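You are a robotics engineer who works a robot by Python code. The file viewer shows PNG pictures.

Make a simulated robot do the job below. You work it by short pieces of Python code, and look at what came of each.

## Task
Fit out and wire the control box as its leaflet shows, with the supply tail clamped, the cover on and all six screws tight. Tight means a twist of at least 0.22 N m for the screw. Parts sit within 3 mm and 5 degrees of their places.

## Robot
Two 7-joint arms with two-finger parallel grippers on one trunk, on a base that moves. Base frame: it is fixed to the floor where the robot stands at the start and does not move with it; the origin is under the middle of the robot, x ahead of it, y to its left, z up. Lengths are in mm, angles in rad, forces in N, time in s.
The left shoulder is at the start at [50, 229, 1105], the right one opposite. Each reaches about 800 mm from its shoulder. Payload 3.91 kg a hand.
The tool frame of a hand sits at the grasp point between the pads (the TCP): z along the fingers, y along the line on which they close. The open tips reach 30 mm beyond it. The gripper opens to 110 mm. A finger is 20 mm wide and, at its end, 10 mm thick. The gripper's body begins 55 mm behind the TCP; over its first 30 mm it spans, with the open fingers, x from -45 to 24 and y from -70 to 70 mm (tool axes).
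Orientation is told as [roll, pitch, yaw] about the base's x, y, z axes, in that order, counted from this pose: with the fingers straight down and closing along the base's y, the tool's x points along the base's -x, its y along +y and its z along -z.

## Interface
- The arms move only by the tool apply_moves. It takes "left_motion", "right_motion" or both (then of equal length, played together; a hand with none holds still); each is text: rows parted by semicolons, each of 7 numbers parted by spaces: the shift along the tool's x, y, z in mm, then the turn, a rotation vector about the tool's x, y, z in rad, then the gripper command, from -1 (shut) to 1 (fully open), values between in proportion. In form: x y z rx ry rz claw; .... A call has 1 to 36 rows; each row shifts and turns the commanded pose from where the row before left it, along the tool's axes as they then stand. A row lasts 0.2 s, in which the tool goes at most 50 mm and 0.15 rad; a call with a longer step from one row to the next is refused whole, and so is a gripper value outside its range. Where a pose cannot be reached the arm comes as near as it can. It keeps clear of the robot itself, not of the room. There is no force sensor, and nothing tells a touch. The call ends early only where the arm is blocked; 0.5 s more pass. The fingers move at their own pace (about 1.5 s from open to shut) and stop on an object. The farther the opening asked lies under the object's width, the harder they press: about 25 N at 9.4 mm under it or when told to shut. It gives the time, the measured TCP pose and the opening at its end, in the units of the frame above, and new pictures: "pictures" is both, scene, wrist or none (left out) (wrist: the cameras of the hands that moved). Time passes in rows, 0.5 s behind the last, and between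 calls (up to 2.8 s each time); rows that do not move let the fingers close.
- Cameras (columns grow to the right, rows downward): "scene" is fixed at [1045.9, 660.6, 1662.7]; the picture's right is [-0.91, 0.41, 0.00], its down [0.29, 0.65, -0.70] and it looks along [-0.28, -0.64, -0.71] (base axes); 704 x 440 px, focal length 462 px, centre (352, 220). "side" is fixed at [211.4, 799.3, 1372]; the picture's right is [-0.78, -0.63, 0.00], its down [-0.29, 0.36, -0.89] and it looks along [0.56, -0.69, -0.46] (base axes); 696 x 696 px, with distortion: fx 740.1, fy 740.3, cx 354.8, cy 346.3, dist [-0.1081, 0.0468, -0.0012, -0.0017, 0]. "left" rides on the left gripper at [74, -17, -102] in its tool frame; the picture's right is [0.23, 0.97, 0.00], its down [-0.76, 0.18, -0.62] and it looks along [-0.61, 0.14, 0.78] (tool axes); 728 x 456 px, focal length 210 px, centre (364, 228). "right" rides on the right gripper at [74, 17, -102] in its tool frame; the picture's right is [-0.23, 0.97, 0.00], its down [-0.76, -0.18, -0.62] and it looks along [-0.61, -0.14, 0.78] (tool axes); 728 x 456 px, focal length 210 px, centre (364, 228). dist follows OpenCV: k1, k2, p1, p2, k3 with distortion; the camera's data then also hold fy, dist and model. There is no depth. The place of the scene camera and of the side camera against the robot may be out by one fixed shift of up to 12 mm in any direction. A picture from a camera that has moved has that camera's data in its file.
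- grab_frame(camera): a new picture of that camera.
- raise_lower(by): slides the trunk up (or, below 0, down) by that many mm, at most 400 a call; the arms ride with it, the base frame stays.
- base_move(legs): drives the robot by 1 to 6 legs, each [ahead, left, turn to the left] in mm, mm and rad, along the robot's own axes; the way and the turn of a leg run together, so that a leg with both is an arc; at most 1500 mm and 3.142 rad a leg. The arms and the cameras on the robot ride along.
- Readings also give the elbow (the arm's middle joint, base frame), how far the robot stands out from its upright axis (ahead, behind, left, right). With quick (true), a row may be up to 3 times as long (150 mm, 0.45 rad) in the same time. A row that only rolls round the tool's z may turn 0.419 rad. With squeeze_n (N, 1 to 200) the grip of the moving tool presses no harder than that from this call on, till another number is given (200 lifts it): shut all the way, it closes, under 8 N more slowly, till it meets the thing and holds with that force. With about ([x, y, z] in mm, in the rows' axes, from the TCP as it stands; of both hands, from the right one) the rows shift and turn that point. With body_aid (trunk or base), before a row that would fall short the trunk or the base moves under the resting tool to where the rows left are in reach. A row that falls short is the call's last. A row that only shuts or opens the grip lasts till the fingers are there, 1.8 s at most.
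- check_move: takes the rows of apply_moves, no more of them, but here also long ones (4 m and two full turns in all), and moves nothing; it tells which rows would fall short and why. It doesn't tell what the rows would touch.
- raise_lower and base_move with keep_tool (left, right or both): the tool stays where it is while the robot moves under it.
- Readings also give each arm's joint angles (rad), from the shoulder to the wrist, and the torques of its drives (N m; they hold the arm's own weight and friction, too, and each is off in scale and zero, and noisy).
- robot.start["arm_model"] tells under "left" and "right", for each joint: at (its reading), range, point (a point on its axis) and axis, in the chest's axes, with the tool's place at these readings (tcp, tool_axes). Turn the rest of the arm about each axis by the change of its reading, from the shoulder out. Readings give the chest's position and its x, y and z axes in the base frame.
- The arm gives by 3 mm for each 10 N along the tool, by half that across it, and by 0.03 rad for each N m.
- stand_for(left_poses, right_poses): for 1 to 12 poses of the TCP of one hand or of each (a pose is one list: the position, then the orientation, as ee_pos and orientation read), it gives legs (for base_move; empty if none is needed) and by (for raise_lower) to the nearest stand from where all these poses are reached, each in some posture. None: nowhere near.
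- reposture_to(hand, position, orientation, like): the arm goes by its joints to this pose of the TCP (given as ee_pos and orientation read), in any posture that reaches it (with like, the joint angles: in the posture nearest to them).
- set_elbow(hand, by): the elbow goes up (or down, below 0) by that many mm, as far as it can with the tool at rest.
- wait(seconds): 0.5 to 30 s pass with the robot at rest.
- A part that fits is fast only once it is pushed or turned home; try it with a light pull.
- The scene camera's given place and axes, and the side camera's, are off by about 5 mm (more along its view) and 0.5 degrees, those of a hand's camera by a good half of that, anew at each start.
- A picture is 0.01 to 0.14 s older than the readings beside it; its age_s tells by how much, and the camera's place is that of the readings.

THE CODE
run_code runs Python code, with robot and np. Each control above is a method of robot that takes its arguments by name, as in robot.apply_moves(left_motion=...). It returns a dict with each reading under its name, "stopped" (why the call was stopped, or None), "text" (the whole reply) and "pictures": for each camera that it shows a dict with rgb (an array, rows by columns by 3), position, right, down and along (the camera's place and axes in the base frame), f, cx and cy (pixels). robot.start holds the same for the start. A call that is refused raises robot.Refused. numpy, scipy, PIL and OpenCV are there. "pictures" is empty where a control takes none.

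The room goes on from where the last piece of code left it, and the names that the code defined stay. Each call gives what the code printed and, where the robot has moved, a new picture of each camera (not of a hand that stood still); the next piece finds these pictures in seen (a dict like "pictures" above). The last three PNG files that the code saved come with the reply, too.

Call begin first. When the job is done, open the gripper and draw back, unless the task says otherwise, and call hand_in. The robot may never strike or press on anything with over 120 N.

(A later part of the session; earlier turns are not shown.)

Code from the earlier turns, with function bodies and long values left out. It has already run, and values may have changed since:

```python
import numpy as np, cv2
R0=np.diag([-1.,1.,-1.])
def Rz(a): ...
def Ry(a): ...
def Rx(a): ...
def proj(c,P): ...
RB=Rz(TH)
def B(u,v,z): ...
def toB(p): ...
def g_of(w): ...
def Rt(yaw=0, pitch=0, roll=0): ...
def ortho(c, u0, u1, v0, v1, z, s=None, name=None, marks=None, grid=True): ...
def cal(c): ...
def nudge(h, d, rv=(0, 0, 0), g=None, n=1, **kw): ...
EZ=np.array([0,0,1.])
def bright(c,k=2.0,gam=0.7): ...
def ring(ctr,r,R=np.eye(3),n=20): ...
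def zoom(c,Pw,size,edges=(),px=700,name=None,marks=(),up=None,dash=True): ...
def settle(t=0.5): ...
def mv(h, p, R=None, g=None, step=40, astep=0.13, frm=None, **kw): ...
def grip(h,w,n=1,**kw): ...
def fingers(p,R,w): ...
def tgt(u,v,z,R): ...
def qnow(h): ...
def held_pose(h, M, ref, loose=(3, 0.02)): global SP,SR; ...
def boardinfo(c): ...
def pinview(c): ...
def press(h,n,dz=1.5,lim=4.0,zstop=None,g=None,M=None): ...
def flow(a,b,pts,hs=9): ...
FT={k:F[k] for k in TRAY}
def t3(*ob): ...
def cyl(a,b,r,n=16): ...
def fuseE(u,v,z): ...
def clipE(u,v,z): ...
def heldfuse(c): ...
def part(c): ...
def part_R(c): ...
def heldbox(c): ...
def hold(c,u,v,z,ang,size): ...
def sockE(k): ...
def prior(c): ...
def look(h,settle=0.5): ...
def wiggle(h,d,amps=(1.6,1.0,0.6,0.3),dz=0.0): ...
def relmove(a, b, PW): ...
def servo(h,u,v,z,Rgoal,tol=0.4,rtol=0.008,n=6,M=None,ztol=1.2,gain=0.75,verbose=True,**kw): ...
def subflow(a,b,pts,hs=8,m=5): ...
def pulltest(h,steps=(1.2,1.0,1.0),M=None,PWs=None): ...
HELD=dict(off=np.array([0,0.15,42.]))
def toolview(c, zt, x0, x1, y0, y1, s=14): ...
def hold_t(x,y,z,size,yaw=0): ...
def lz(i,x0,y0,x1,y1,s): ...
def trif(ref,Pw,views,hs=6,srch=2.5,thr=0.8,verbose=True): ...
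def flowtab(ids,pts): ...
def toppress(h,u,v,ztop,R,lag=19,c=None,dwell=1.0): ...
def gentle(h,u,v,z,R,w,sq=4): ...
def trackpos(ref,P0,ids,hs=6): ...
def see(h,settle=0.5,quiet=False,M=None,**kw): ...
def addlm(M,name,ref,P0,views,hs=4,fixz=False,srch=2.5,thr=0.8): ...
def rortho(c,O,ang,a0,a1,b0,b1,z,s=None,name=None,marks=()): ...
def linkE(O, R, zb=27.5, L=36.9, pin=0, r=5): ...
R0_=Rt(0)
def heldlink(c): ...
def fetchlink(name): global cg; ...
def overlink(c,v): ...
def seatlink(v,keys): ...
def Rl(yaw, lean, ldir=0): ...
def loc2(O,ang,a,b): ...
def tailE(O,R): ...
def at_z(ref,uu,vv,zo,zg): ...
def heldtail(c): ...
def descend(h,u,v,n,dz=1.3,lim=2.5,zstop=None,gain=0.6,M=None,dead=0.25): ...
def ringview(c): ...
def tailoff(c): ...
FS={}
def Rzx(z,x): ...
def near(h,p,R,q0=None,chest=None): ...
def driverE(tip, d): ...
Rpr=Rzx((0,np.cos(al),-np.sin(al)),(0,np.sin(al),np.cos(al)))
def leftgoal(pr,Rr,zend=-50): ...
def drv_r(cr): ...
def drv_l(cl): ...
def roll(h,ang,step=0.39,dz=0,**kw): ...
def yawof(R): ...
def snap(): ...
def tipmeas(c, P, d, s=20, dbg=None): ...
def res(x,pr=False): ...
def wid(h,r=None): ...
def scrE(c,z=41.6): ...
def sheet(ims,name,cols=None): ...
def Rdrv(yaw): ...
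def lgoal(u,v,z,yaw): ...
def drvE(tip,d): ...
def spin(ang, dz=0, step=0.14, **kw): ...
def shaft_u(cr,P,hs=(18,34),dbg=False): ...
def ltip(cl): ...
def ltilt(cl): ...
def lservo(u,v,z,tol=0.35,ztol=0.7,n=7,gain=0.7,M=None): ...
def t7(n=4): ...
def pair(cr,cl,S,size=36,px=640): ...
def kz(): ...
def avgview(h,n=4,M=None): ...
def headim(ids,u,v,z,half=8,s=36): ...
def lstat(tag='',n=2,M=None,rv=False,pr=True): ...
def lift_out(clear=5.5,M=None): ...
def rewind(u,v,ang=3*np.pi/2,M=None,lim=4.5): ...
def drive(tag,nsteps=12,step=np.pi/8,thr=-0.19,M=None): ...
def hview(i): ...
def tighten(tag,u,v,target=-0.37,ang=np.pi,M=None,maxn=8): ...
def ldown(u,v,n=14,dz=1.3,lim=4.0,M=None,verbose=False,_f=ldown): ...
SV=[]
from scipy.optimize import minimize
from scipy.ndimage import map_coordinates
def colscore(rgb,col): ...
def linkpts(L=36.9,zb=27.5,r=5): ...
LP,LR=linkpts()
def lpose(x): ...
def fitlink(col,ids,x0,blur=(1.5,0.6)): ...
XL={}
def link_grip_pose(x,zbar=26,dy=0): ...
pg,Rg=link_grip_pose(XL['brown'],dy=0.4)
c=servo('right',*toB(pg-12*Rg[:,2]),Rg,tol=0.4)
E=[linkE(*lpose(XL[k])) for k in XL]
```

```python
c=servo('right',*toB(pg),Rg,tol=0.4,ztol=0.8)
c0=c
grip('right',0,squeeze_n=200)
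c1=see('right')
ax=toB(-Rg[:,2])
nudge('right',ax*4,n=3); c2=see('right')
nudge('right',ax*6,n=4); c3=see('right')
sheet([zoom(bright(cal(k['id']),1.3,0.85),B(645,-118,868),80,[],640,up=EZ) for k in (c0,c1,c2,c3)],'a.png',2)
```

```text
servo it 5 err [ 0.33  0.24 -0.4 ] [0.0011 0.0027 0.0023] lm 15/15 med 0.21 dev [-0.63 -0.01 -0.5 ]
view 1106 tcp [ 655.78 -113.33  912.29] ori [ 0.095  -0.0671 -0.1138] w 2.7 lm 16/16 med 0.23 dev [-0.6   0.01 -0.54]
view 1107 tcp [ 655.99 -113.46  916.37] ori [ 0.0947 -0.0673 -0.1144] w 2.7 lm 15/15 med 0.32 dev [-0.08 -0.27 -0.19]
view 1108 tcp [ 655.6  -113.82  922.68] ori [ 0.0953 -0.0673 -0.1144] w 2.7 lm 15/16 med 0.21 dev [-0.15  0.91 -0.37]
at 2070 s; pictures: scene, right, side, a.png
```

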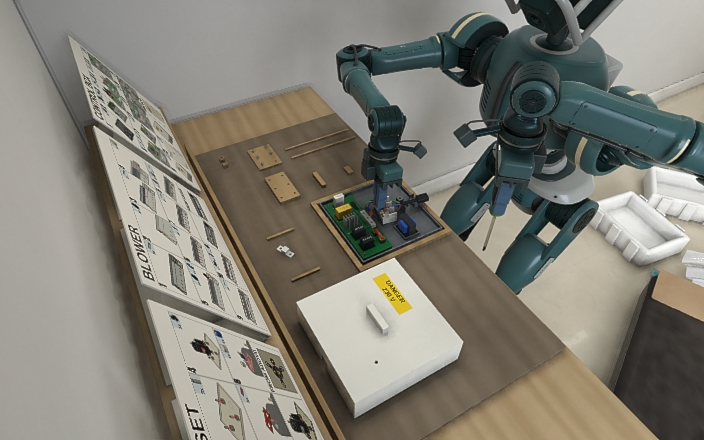

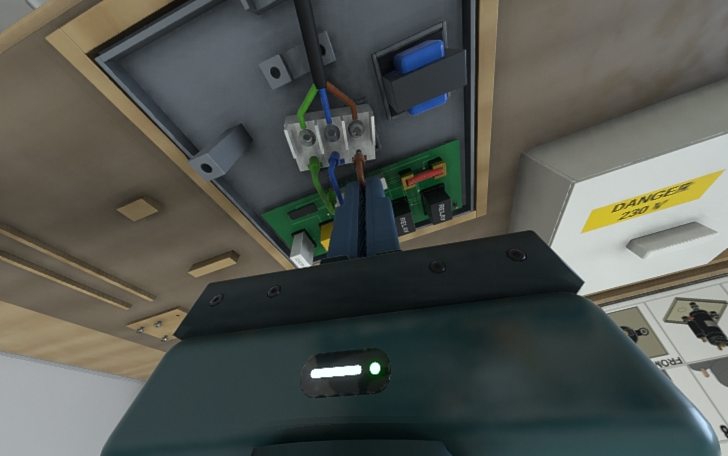

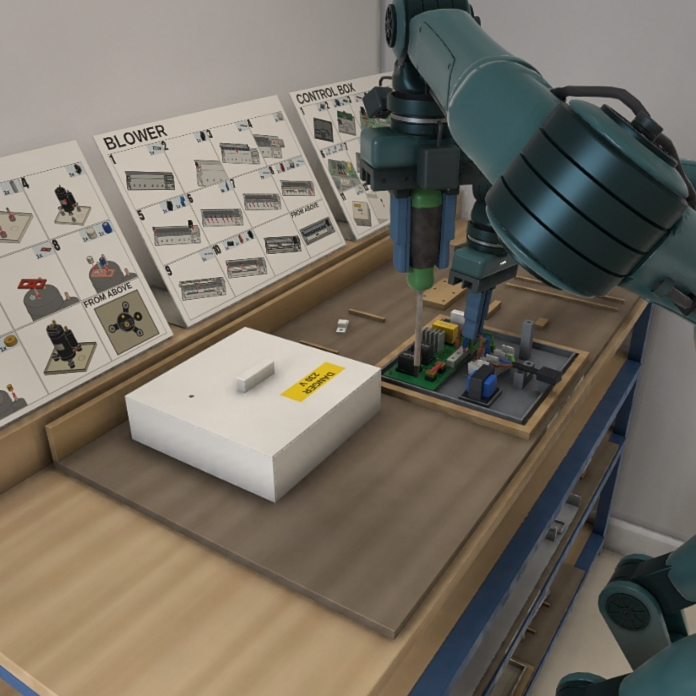

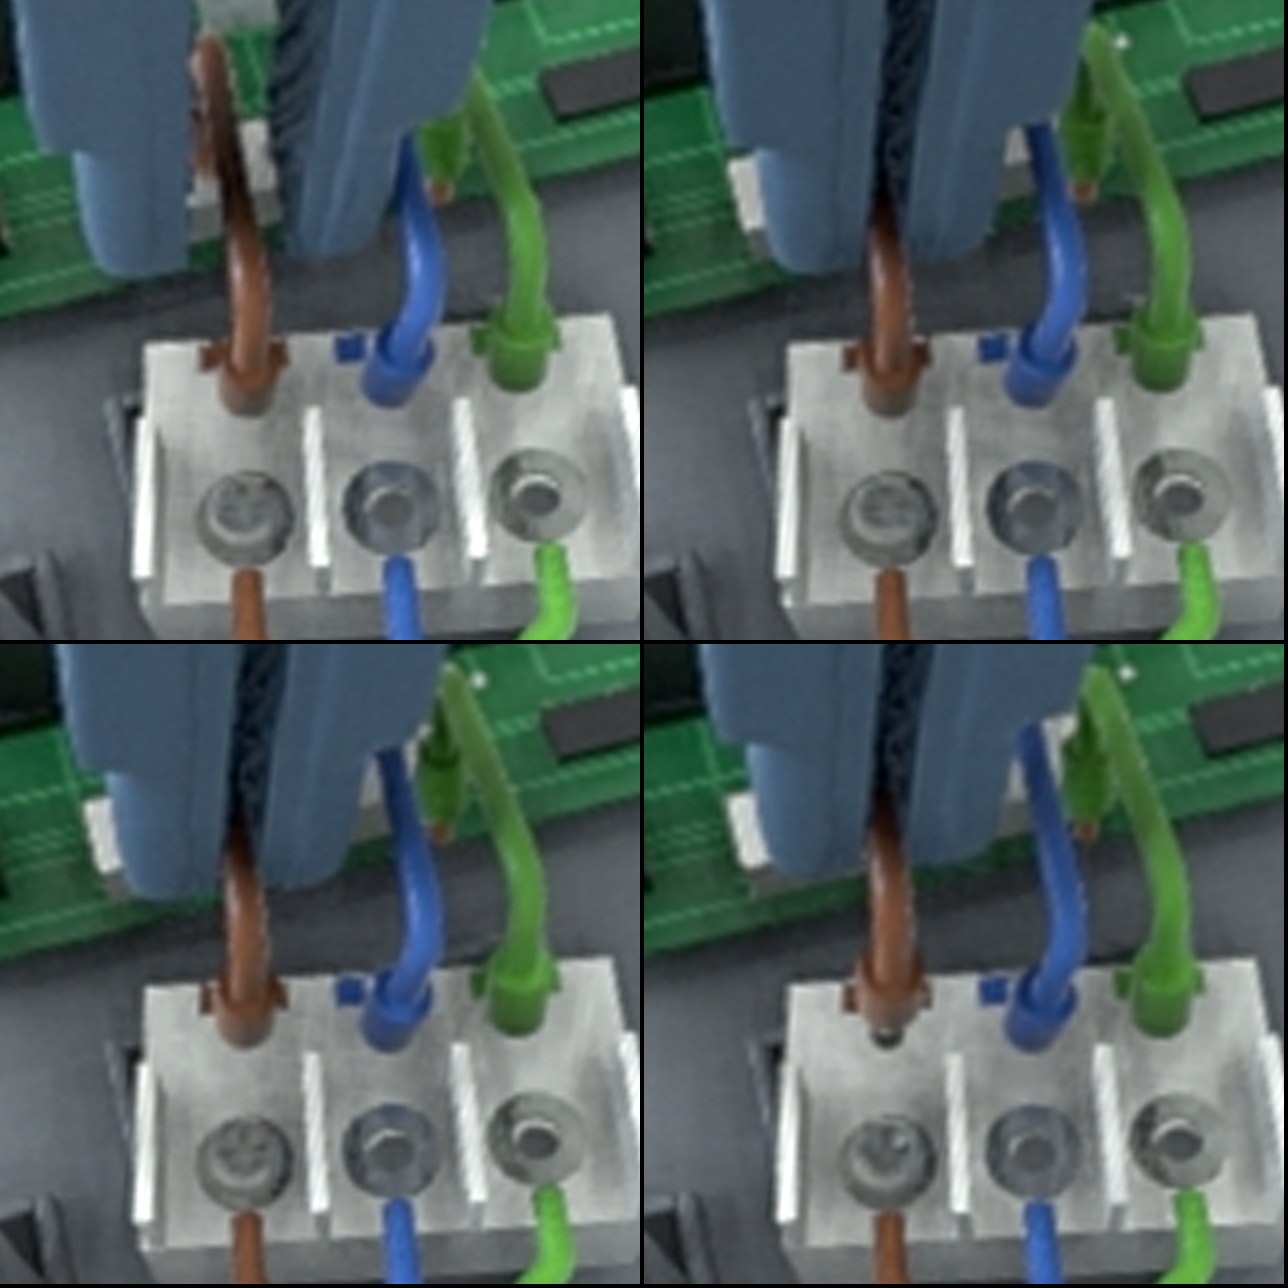

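```python
def sethold(c,x):
    O,R=lpose(x); HELD.clear(); HELD.update(off=c['R'].T@(O-c['tcp']),Rp=c['R'].T@R,size=(37,4,28))
def heldpose(c): return c['tcp']+c['R']@HELD['off'],c['R']@HELD['Rp']
def Rfor(ang=0): return RB@Rz(ang)@HELD['Rp'].T
def linkE2(O,R):
    E=linkE(O,R)
    for s in (-1,1): E=E+ring(O+R@[s*18.45,0,-6.5],1.5,R,10)
    return E
sethold(c1,XL['brown']); print(HELD)
nudge('right',(0,0,40),n=3)
Rq=Rfor(0)
mv('right',B(740,-250,965),Rq)
mv('right',tgt(812.9,-342.9,870,Rq),Rq)
c=see('right',M=FS)
O,R=heldpose(c); print(toB(O))
sheet([zoom(bright(cal(c['id']),1.3,0.85),O+[-12,0,5],50,[linkE2(O,R)],800,up=EZ),ortho(cal(c['id']),780,845,-400,-285,842.7,s=8,marks=[(812.9+s*18.45,v) for s in (-1,1) for v in (-302.9,-342.9,-382.9)])],'a.png',2)
```

```text
{'off': array([-0.08653469, -0.15115276, 54.2017479 ]), 'Rp': array([[-0.9999943 ,  0.00169541, -0.00291935],
       [ 0.00169748,  0.99999831, -0.00070417],
       [ 0.00291815, -0.00070912, -0.99999549]]), 'size': (37, 4, 28)}
view 1109 tcp [ 812.11 -343.44  926.26] ori [-0.0055 -0.0009  0.0046] w 2.7 lm 11/11 med 0.07 dev [-0.05  0.37 -0.03]
[ 812.25002916 -343.88603591  872.05946055]
at 2075 s; pictures: scene, right, side, a.png
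```

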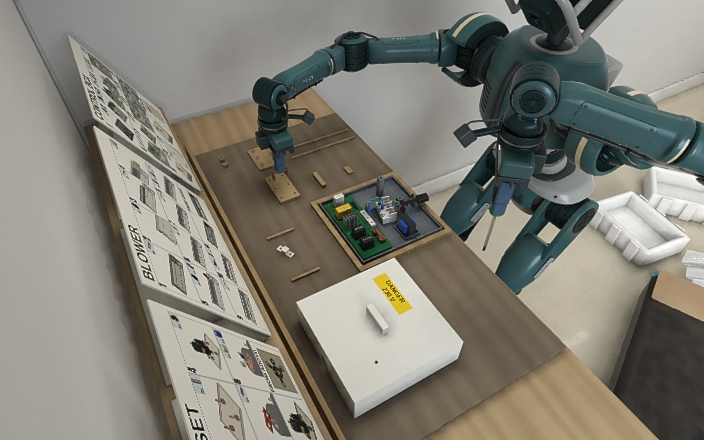

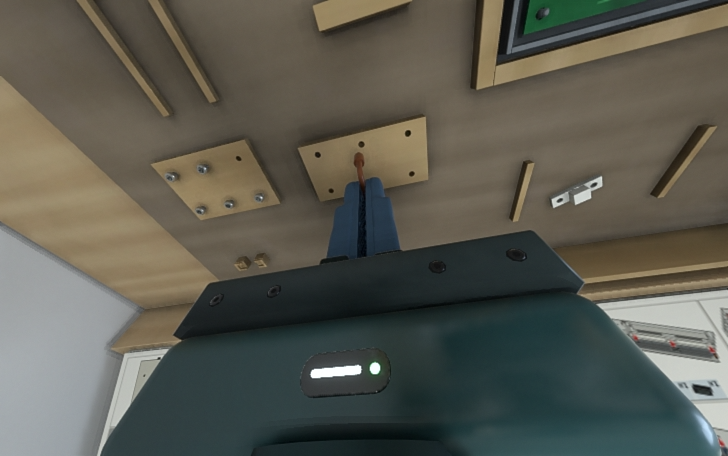

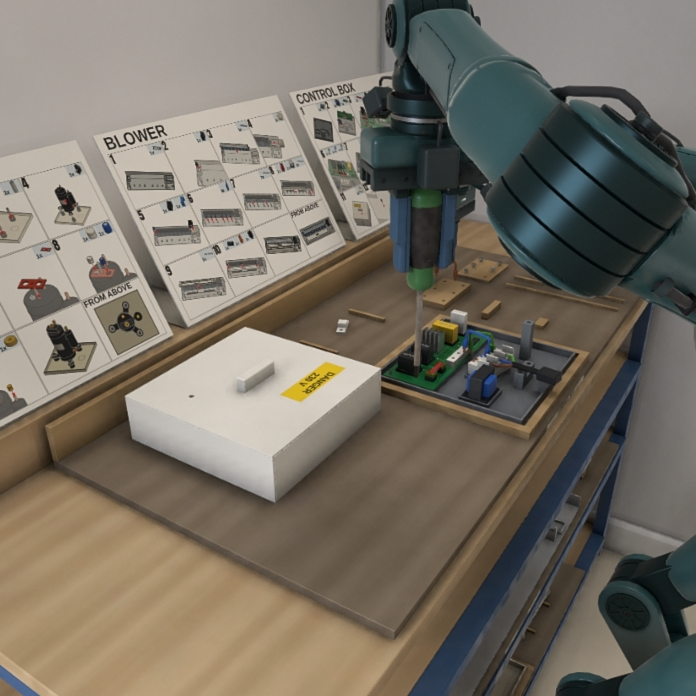

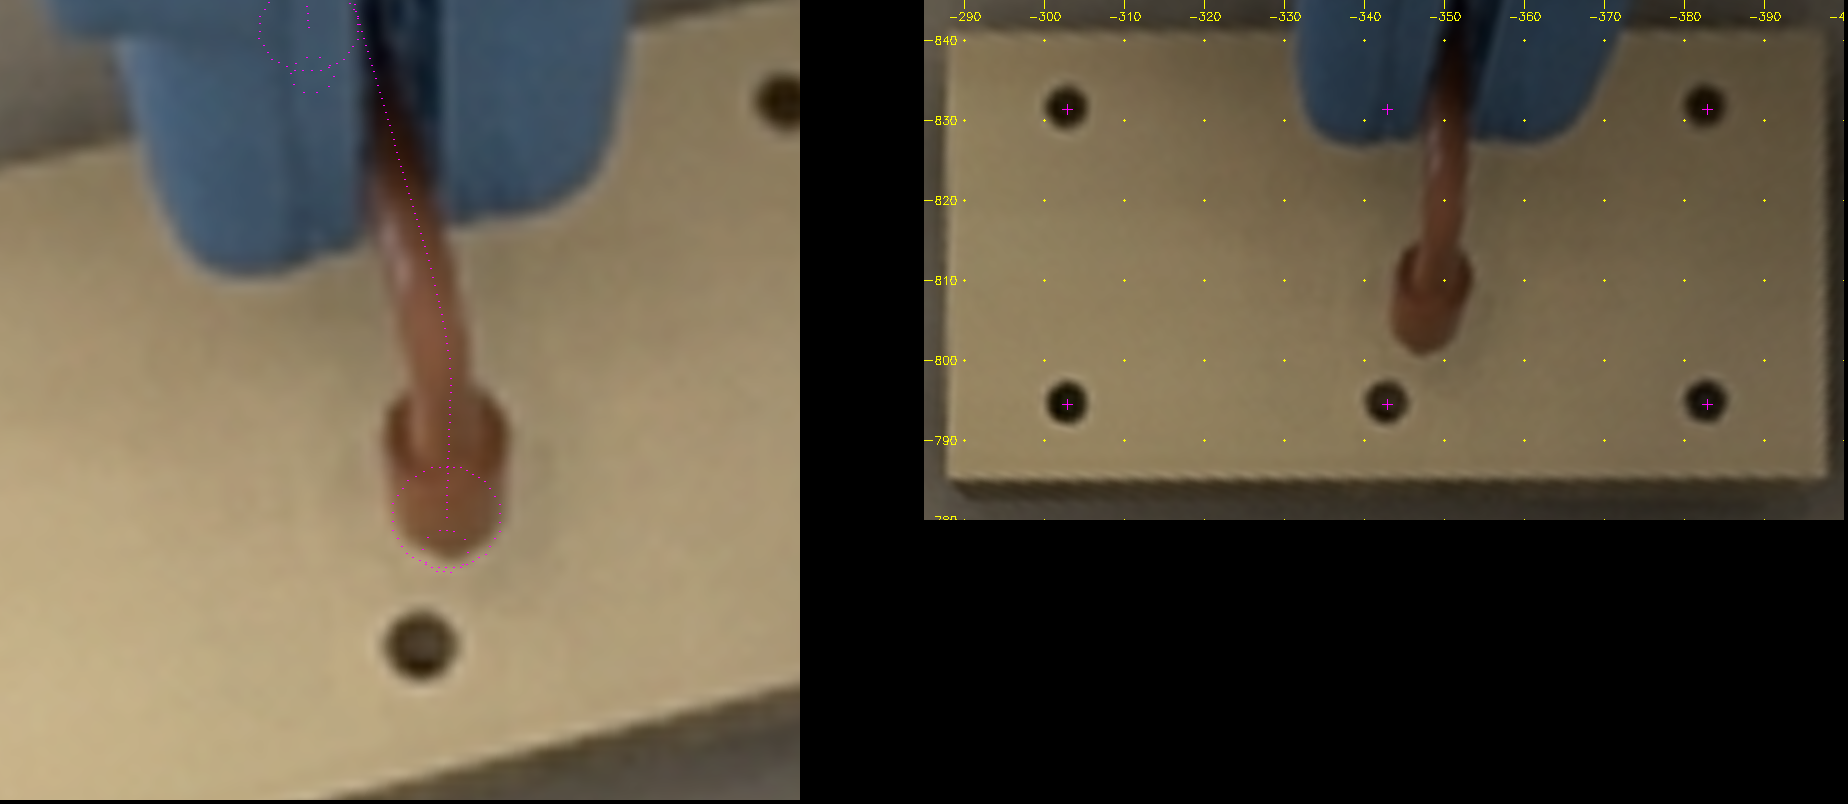

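```python
c=servo('right',813.0,-342.9,852,Rq,tol=0.35,M=FS)
c=descend('right',813.0,-342.9,9,dz=1.5,lim=1.7,zstop=840,M=FS)
cA=c; print(part(c))
sheet([zoom(bright(cal(c['id']),1.3,0.85),B(800,-342.9,850),50,[linkE2(*heldpose(c))],700,up=EZ)],'a.png',2)
```

```text
servo it 4 err [-0.02  0.05 -0.37] [-0.0065 -0.0048  0.0028] lm 9/9 med 0.05 dev [ 0.32 -0.3  -0.46]
cmd -1.5 lag 0.2 part [ 813.09 -343.01  851.14] ori [ 0.006  0.002 -0.004] F [-1.5 -0.2  0.4] lm 9/9 m
cmd -3.0 lag 0.3 part [ 813.65 -343.25  849.73] ori [ 0.005  0.002 -0.004] F [-0.2  0.7 -0.1] lm 9/9 m
cmd -4.5 lag 1.3 part [ 813.41 -343.82  849.19] ori [ 0.006 -0.001 -0.004] F [2.6 0.5 1.7] lm 8/8 m
cmd -6.0 lag 2.5 part [ 813.29 -342.73  848.92] ori [ 0.005 -0.002 -0.006] F [-1.7 -0.7  3.9] lm 9/9 m
[ 813.28767987 -342.73242916  848.92442343]
at 2085 s; pictures: scene, right, side, a.png
```

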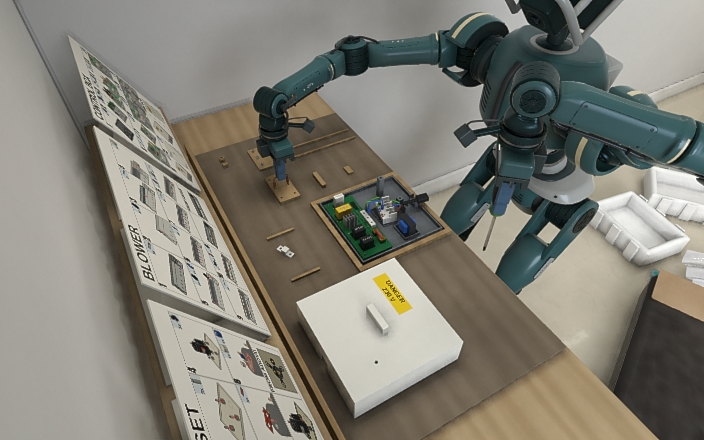

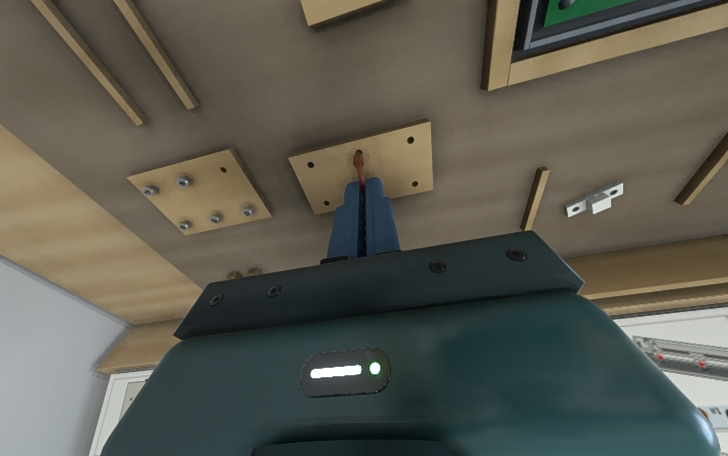

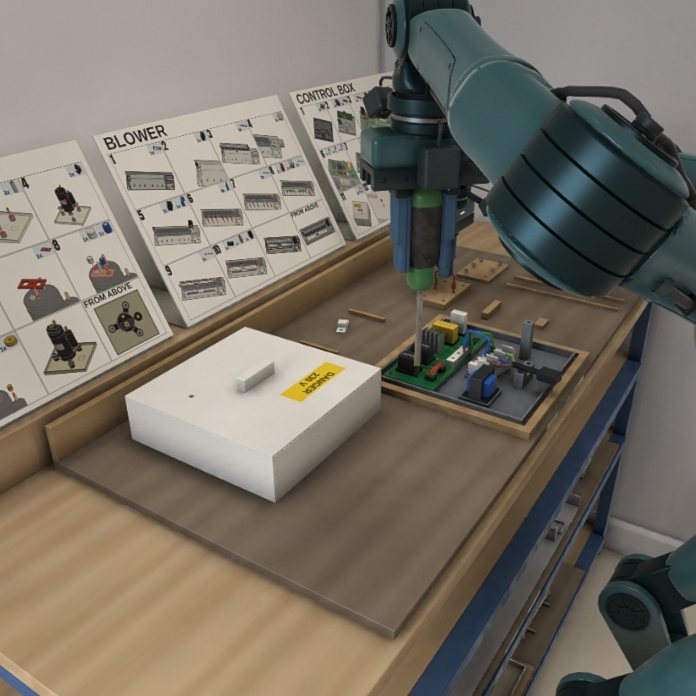

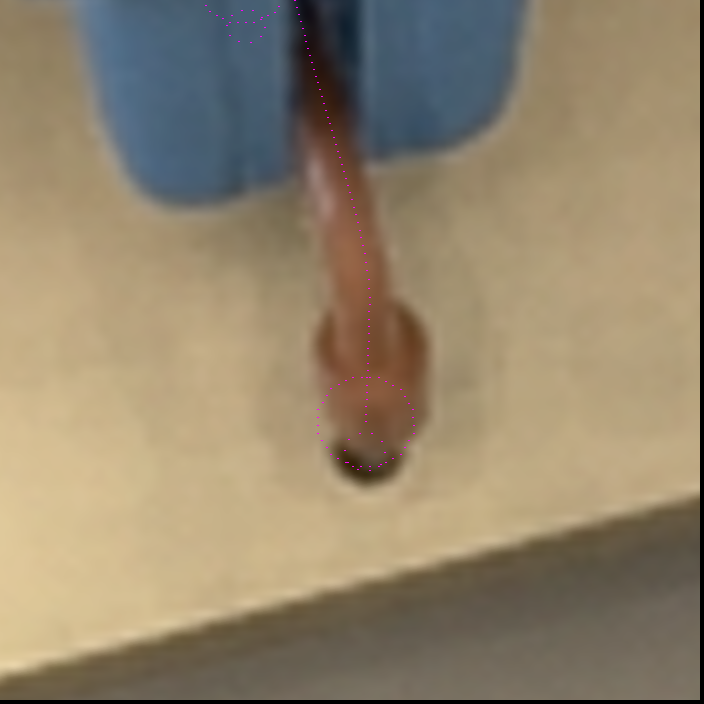

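```python
HELD['off']=HELD['off']+np.array([-0.4,-0.4,0])
nudge('right',(0,0,4),n=2)
c=servo('right',812.9,-342.9,850.8,Rq,tol=0.3,rtol=0.004,M=FS,n=8)
c=descend('right',812.9,-342.9,8,dz=1.3,lim=1.7,zstop=840,M=FS)
print(part(c))
sheet([zoom(bright(cal(c['id']),1.3,0.85),B(800,-342.9,850),50,[linkE2(*heldpose(c))],700,up=EZ)],'a.png',2)
```

```text
servo it 7 err [ 0.15 -0.17 -0.07] [-0.0018  0.0034  0.0029] lm 9/9 med 0.09 dev [0.1  0.4  0.03]
cmd -1.3 lag 0.3 part [ 813.25 -341.75  849.83] ori [ 0.001 -0.006 -0.005] F [ 1.3 -0.3 -0.7] lm 9/9 m
cmd -2.6 lag -0.3 part [ 812.86 -342.31  847.94] ori [ 0.002 -0.006 -0.004] F [1.4 1.1 0.1] lm 8/8 m
cmd -3.9 lag -0.0 part [ 812.35 -343.11  846.94] ori [ 0.003 -0.006 -0.004] F [-1.6 -0.1  0.8] lm 8/8 m
cmd -5.2 lag 0.3 part [ 813.18 -343.45  845.96] ori [ 0.002 -0.006 -0.004] F [ 2.4  0.5 -1.2] lm 8/8 m
cmd -6.5 lag -0.0 part [ 812.38 -343.    844.34] ori [ 0.001 -0.005 -0.005] F [ 0.2 -0.2 -0.3] lm 8/8 m
cmd -7.8 lag -0.1 part [ 813.3  -342.87  842.94] ori [ 0.002 -0.006 -0.004] F [ 3.1  0.3 -1.7] lm 8/8 m
cmd -9.1 lag 0.0 part [ 813.33 -342.86  841.79] ori [ 0.001 -0.006 -0.004] F [-0.4 -0.5 -0.2] lm 8/8 m
cmd -10.4 lag 1.2 part [ 812.93 -343.32  841.71] ori [ 0.002 -0.007 -0.005] F [0.8 0.9 2.1] lm 8/8 m
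[ 812.93082107 -343.31598156  841.71084343]
at 2102 s; pictures: scene, right, side, a.png
```

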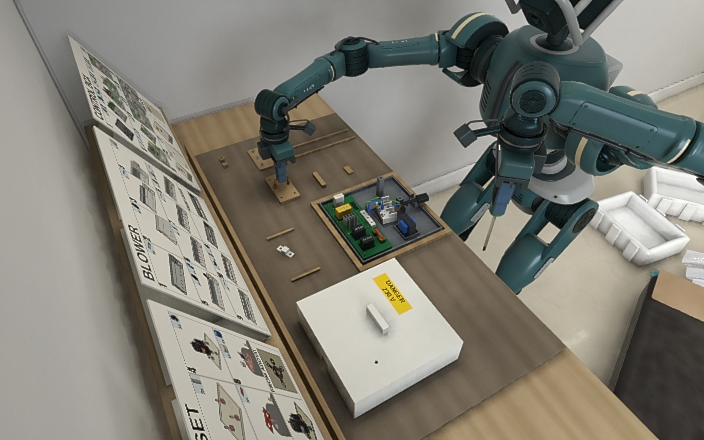

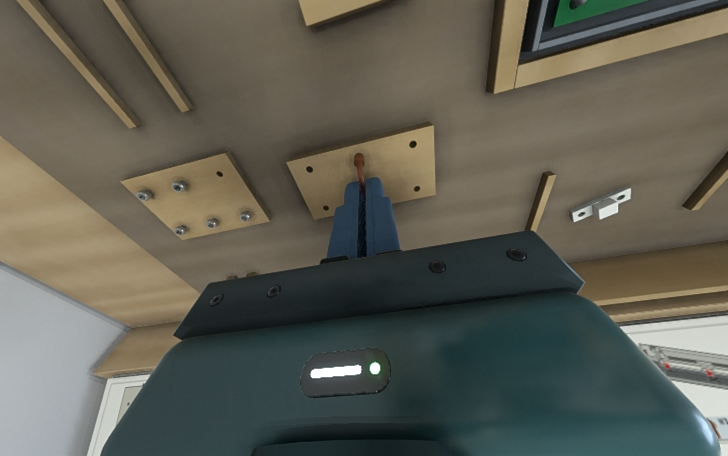

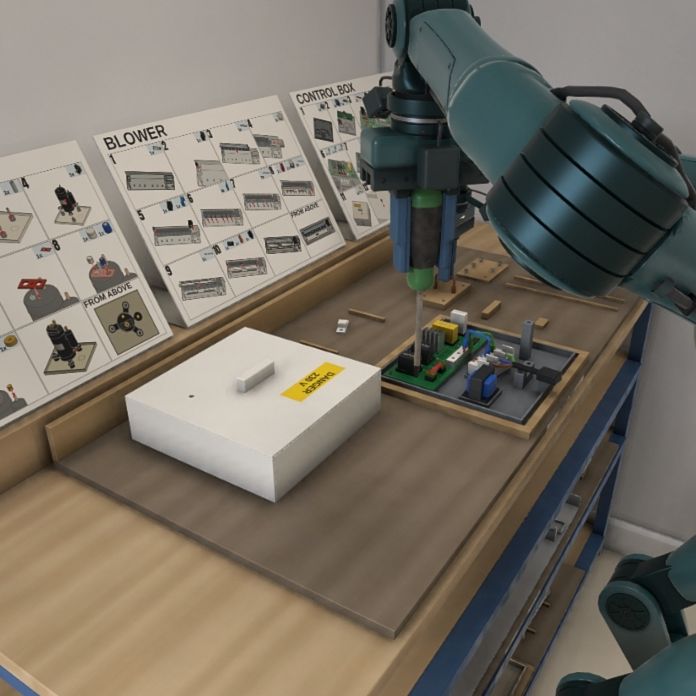

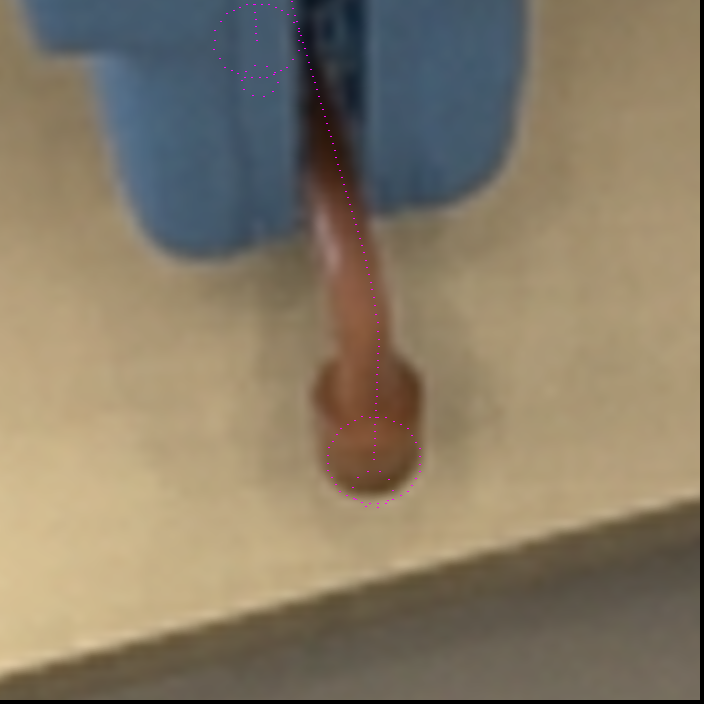

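```python
nudge('right',(0,0,1.0)); grip('right',12); nudge('right',(0,0,20),n=3)
c=see('right',M=FS); LKV={'brown':[c['id']]}
nudge('right',(0,0,45),n=2)
HELD.clear(); hold_t(0,0,0,(1,1,1))
O,R=lpose(XL['green']); Rg=R@Rz(-np.pi/2)@R0
pg=O-Rg@np.array([4,0,46.])
print(toB(pg)); near('right',pg,Rg)
mv('right',B(720,-220,965),Rt(-0.8),g=g_of(51))
mv('right',pg-45*Rg[:,2],Rg)
c=see('right'); ids=[c['id']]
c=servo('right',*toB(pg-18*Rg[:,2]),Rg,tol=0.5); ids.append(c['id'])
E=[linkE(*lpose(XL[k])) for k in ('blue','green')]
sheet([zoom(bright(cal(i),1.3,0.85),B(655,-140,875),90,E+[fingers(pg,Rg,51)],800,up=EZ) for i in ids],'a.png',2)
```

```text
view 1137 tcp [ 811.06 -342.89  915.07] ori [ 0.0013 -0.0061 -0.0053] w 11.4 lm 7/7 med 0.12 dev [-0.44 -1.63 -1.01]
[ 659.69388205 -144.84900435  901.36874331]
  q [ 1.44  0.33 -1.45  1.53 -1.58  1.77 -0.3 ] margin 0.24 elbow [ 559. -400. 1071.] wrist [ 690. -130. 1088.]
view 1138 tcp [ 666.29 -140.19  944.95] ori [-0.159  -0.087  -1.6327] w 50.6 lm 10/11 med 0.18 dev [-0.27  0.57  0.41]
  servo it 2 err [-0.39  0.26  0.56] [-0.0006 -0.0039 -0.0027] lm 8/8 med 0.12 dev [0.78 0.97 0.28]
at 2114 s; pictures: scene, right, side, a.png
```

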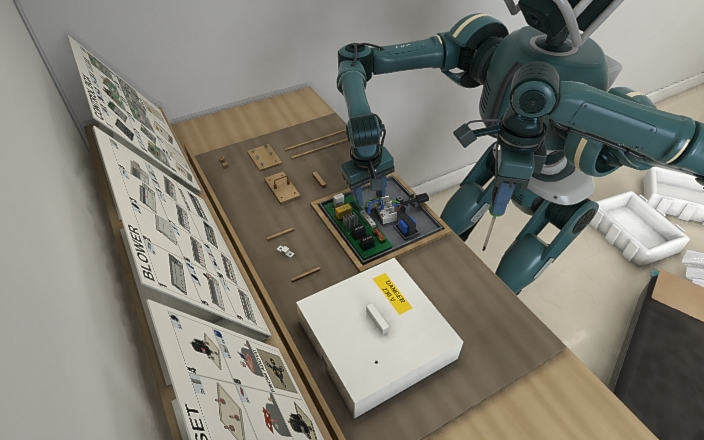

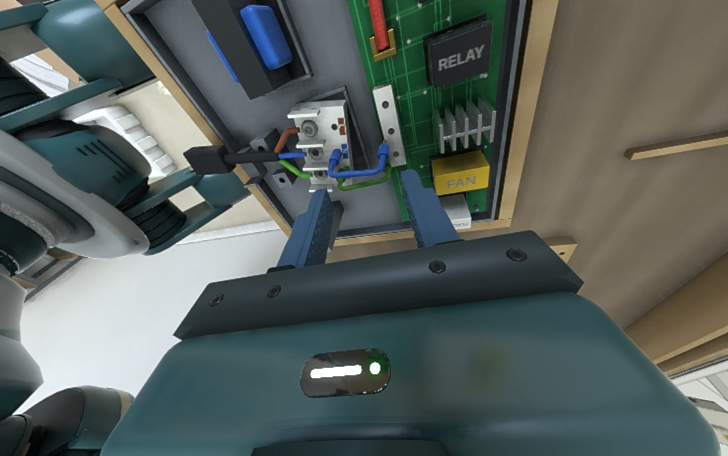

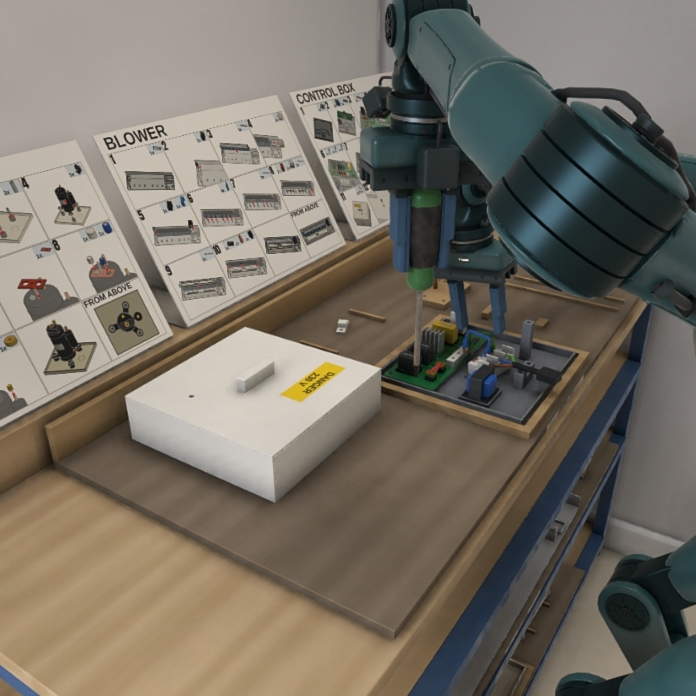

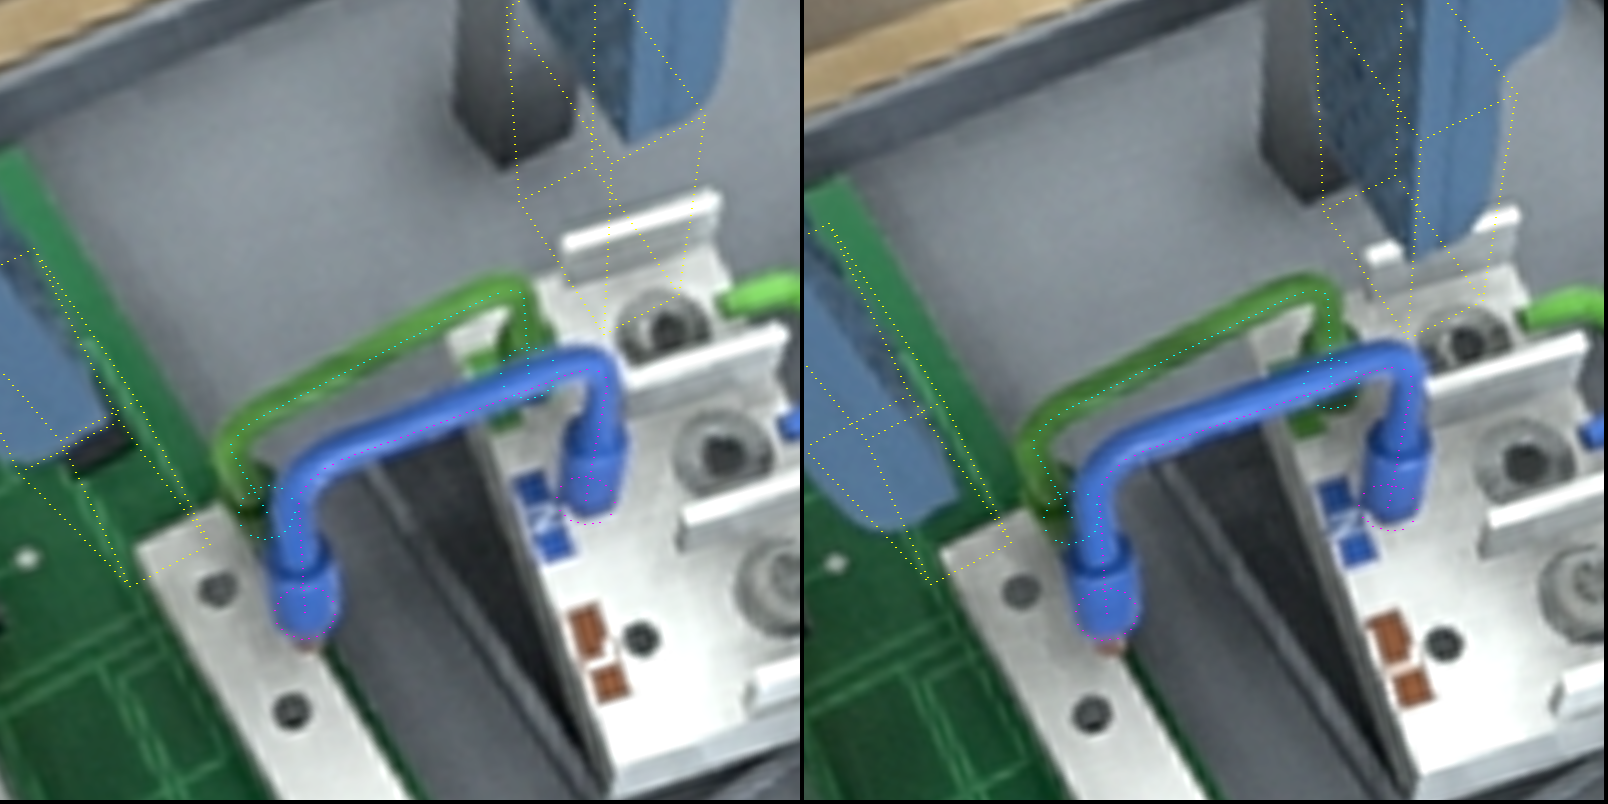

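```python
c=servo('right',*toB(pg-6*Rg[:,2]),Rg,tol=0.5)
c0=c=servo('right',*toB(pg),Rg,tol=0.5,ztol=0.8)
grip('right',0,squeeze_n=10); settle(0.5)
c1=see('right')
ax=toB(-Rg[:,2])
nudge('right',ax*4,n=3); c2=see('right')
nudge('right',ax*6,n=4); c3=see('right')
sheet([zoom(bright(cal(k['id']),1.3,0.85),B(652,-135,868),80,[],640,up=EZ) for k in (c0,c1,c2,c3)],'a.png',2)
```

```text
servo it 5 err [0.19 0.4  0.52] [ 0.0028  0.0049 -0.0017] lm 6/6 med 0.09 dev [0.05 1.12 0.24]
  servo it 5 err [ 0.28  0.31 -0.12] [-0.0015 -0.004  -0.0025] lm 7/7 med 0.13 dev [-0.35  0.91  0.37]
view 1154 tcp [ 659.51 -145.12  901.4 ] ori [-0.1592 -0.0854 -1.6327] w 39.4 lm 8/8 med 0.15 dev [-0.41  0.92  0.38]
view 1155 tcp [ 659.94 -144.69  904.91] ori [-0.1592 -0.0864 -1.6334] w 39.4 lm 7/8 med 0.11 dev [0.34 1.39 0.69]
view 1156 tcp [ 661.74 -144.42  911.3 ] ori [-0.1585 -0.0857 -1.6317] w 39.4 lm 9/9 med 0.18 dev [-0.35  0.55  0.13]
at 2130 s; pictures: scene, right, side, a.png
```

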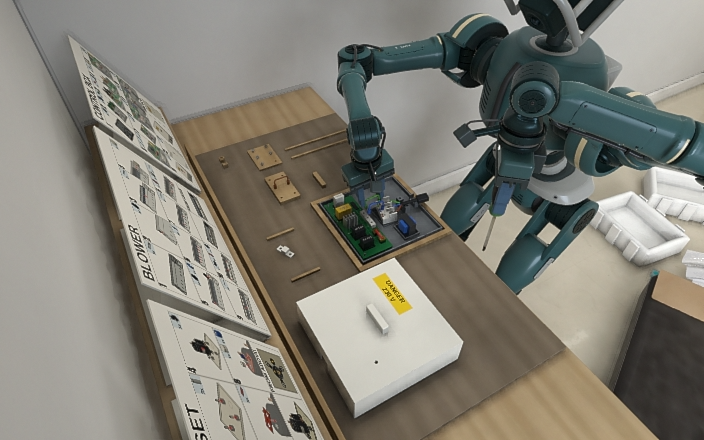

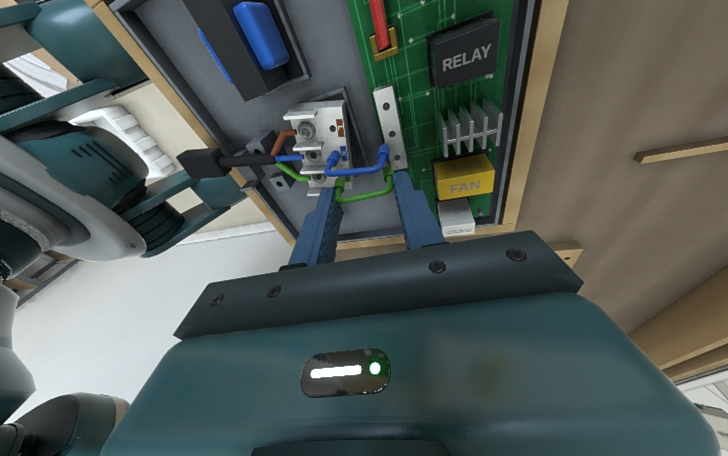

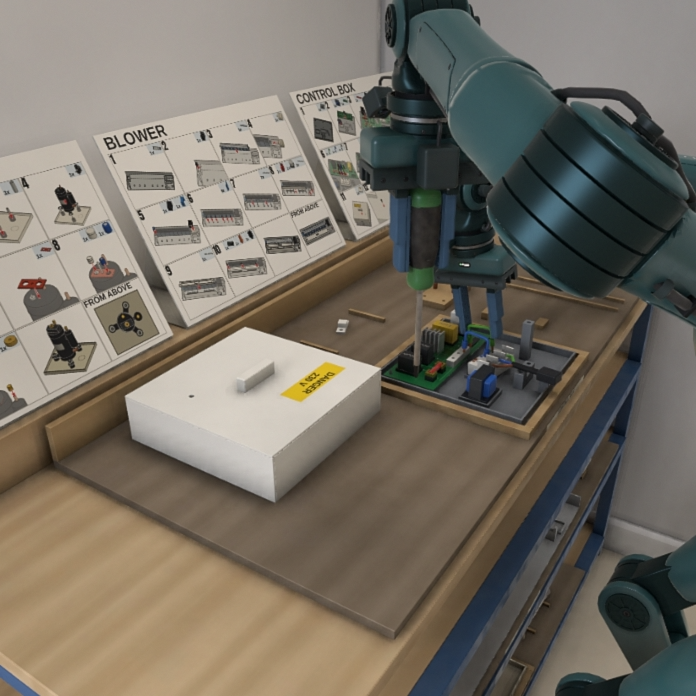

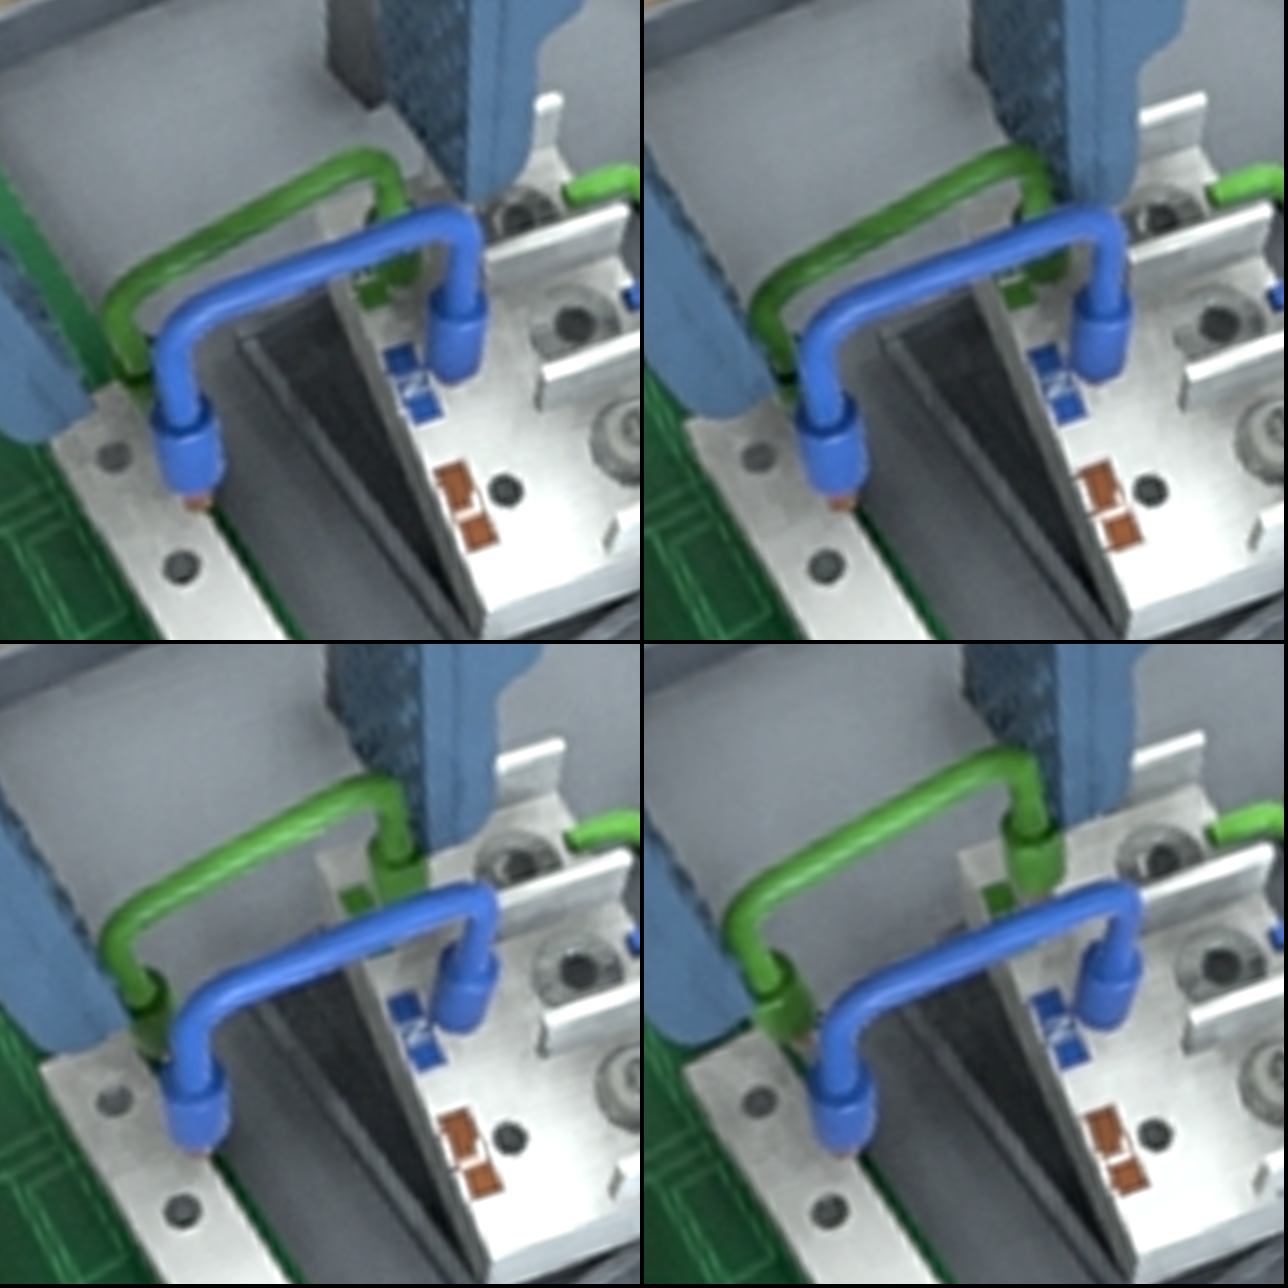

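```python
sethold(c1,XL['green'])
nudge('right',(3,-3,20),n=4); nudge('right',(0,0,30),n=2)
Rq=Rfor(0)
mv('right',B(740,-240,965),Rq)
mv('right',tgt(812.9,-302.9,885,Rq),Rq)
c=see('right',M=FS); ids=[c['id']]
O,R=heldpose(c); print(toB(O),HELD)
sheet([zoom(bright(cal(c['id']),1.3,0.85),O+[0,0,10],60,[linkE2(O,R)],900,up=EZ),ortho(cal(c['id']),780,845,-400,-285,842.7,s=8,marks=[(812.9+s*18.45,v) for s in (-1,1) for v in (-302.9,-342.9,-382.9)])],'a.png',2)
```

```text
view 1157 tcp [ 811.06 -305.92  929.45] ori [-0.0037  0.0019 -1.5699] w 39.4 lm 3/3 med 0.06 dev [ 0.21 -0.48 -0.11]
[ 811.25140497 -301.58776178  883.46803941] {'off': array([ 4.24235299,  0.36169213, 45.98514108]), 'Rp': array([[-0.00250732,  0.99999645,  0.00090732],
       [ 0.99998906,  0.00251088, -0.00394533],
       [-0.0039476 ,  0.00089742, -0.99999181]]), 'size': (37, 4, 28)}
at 2136 s; pictures: scene, right, side, a.png
```

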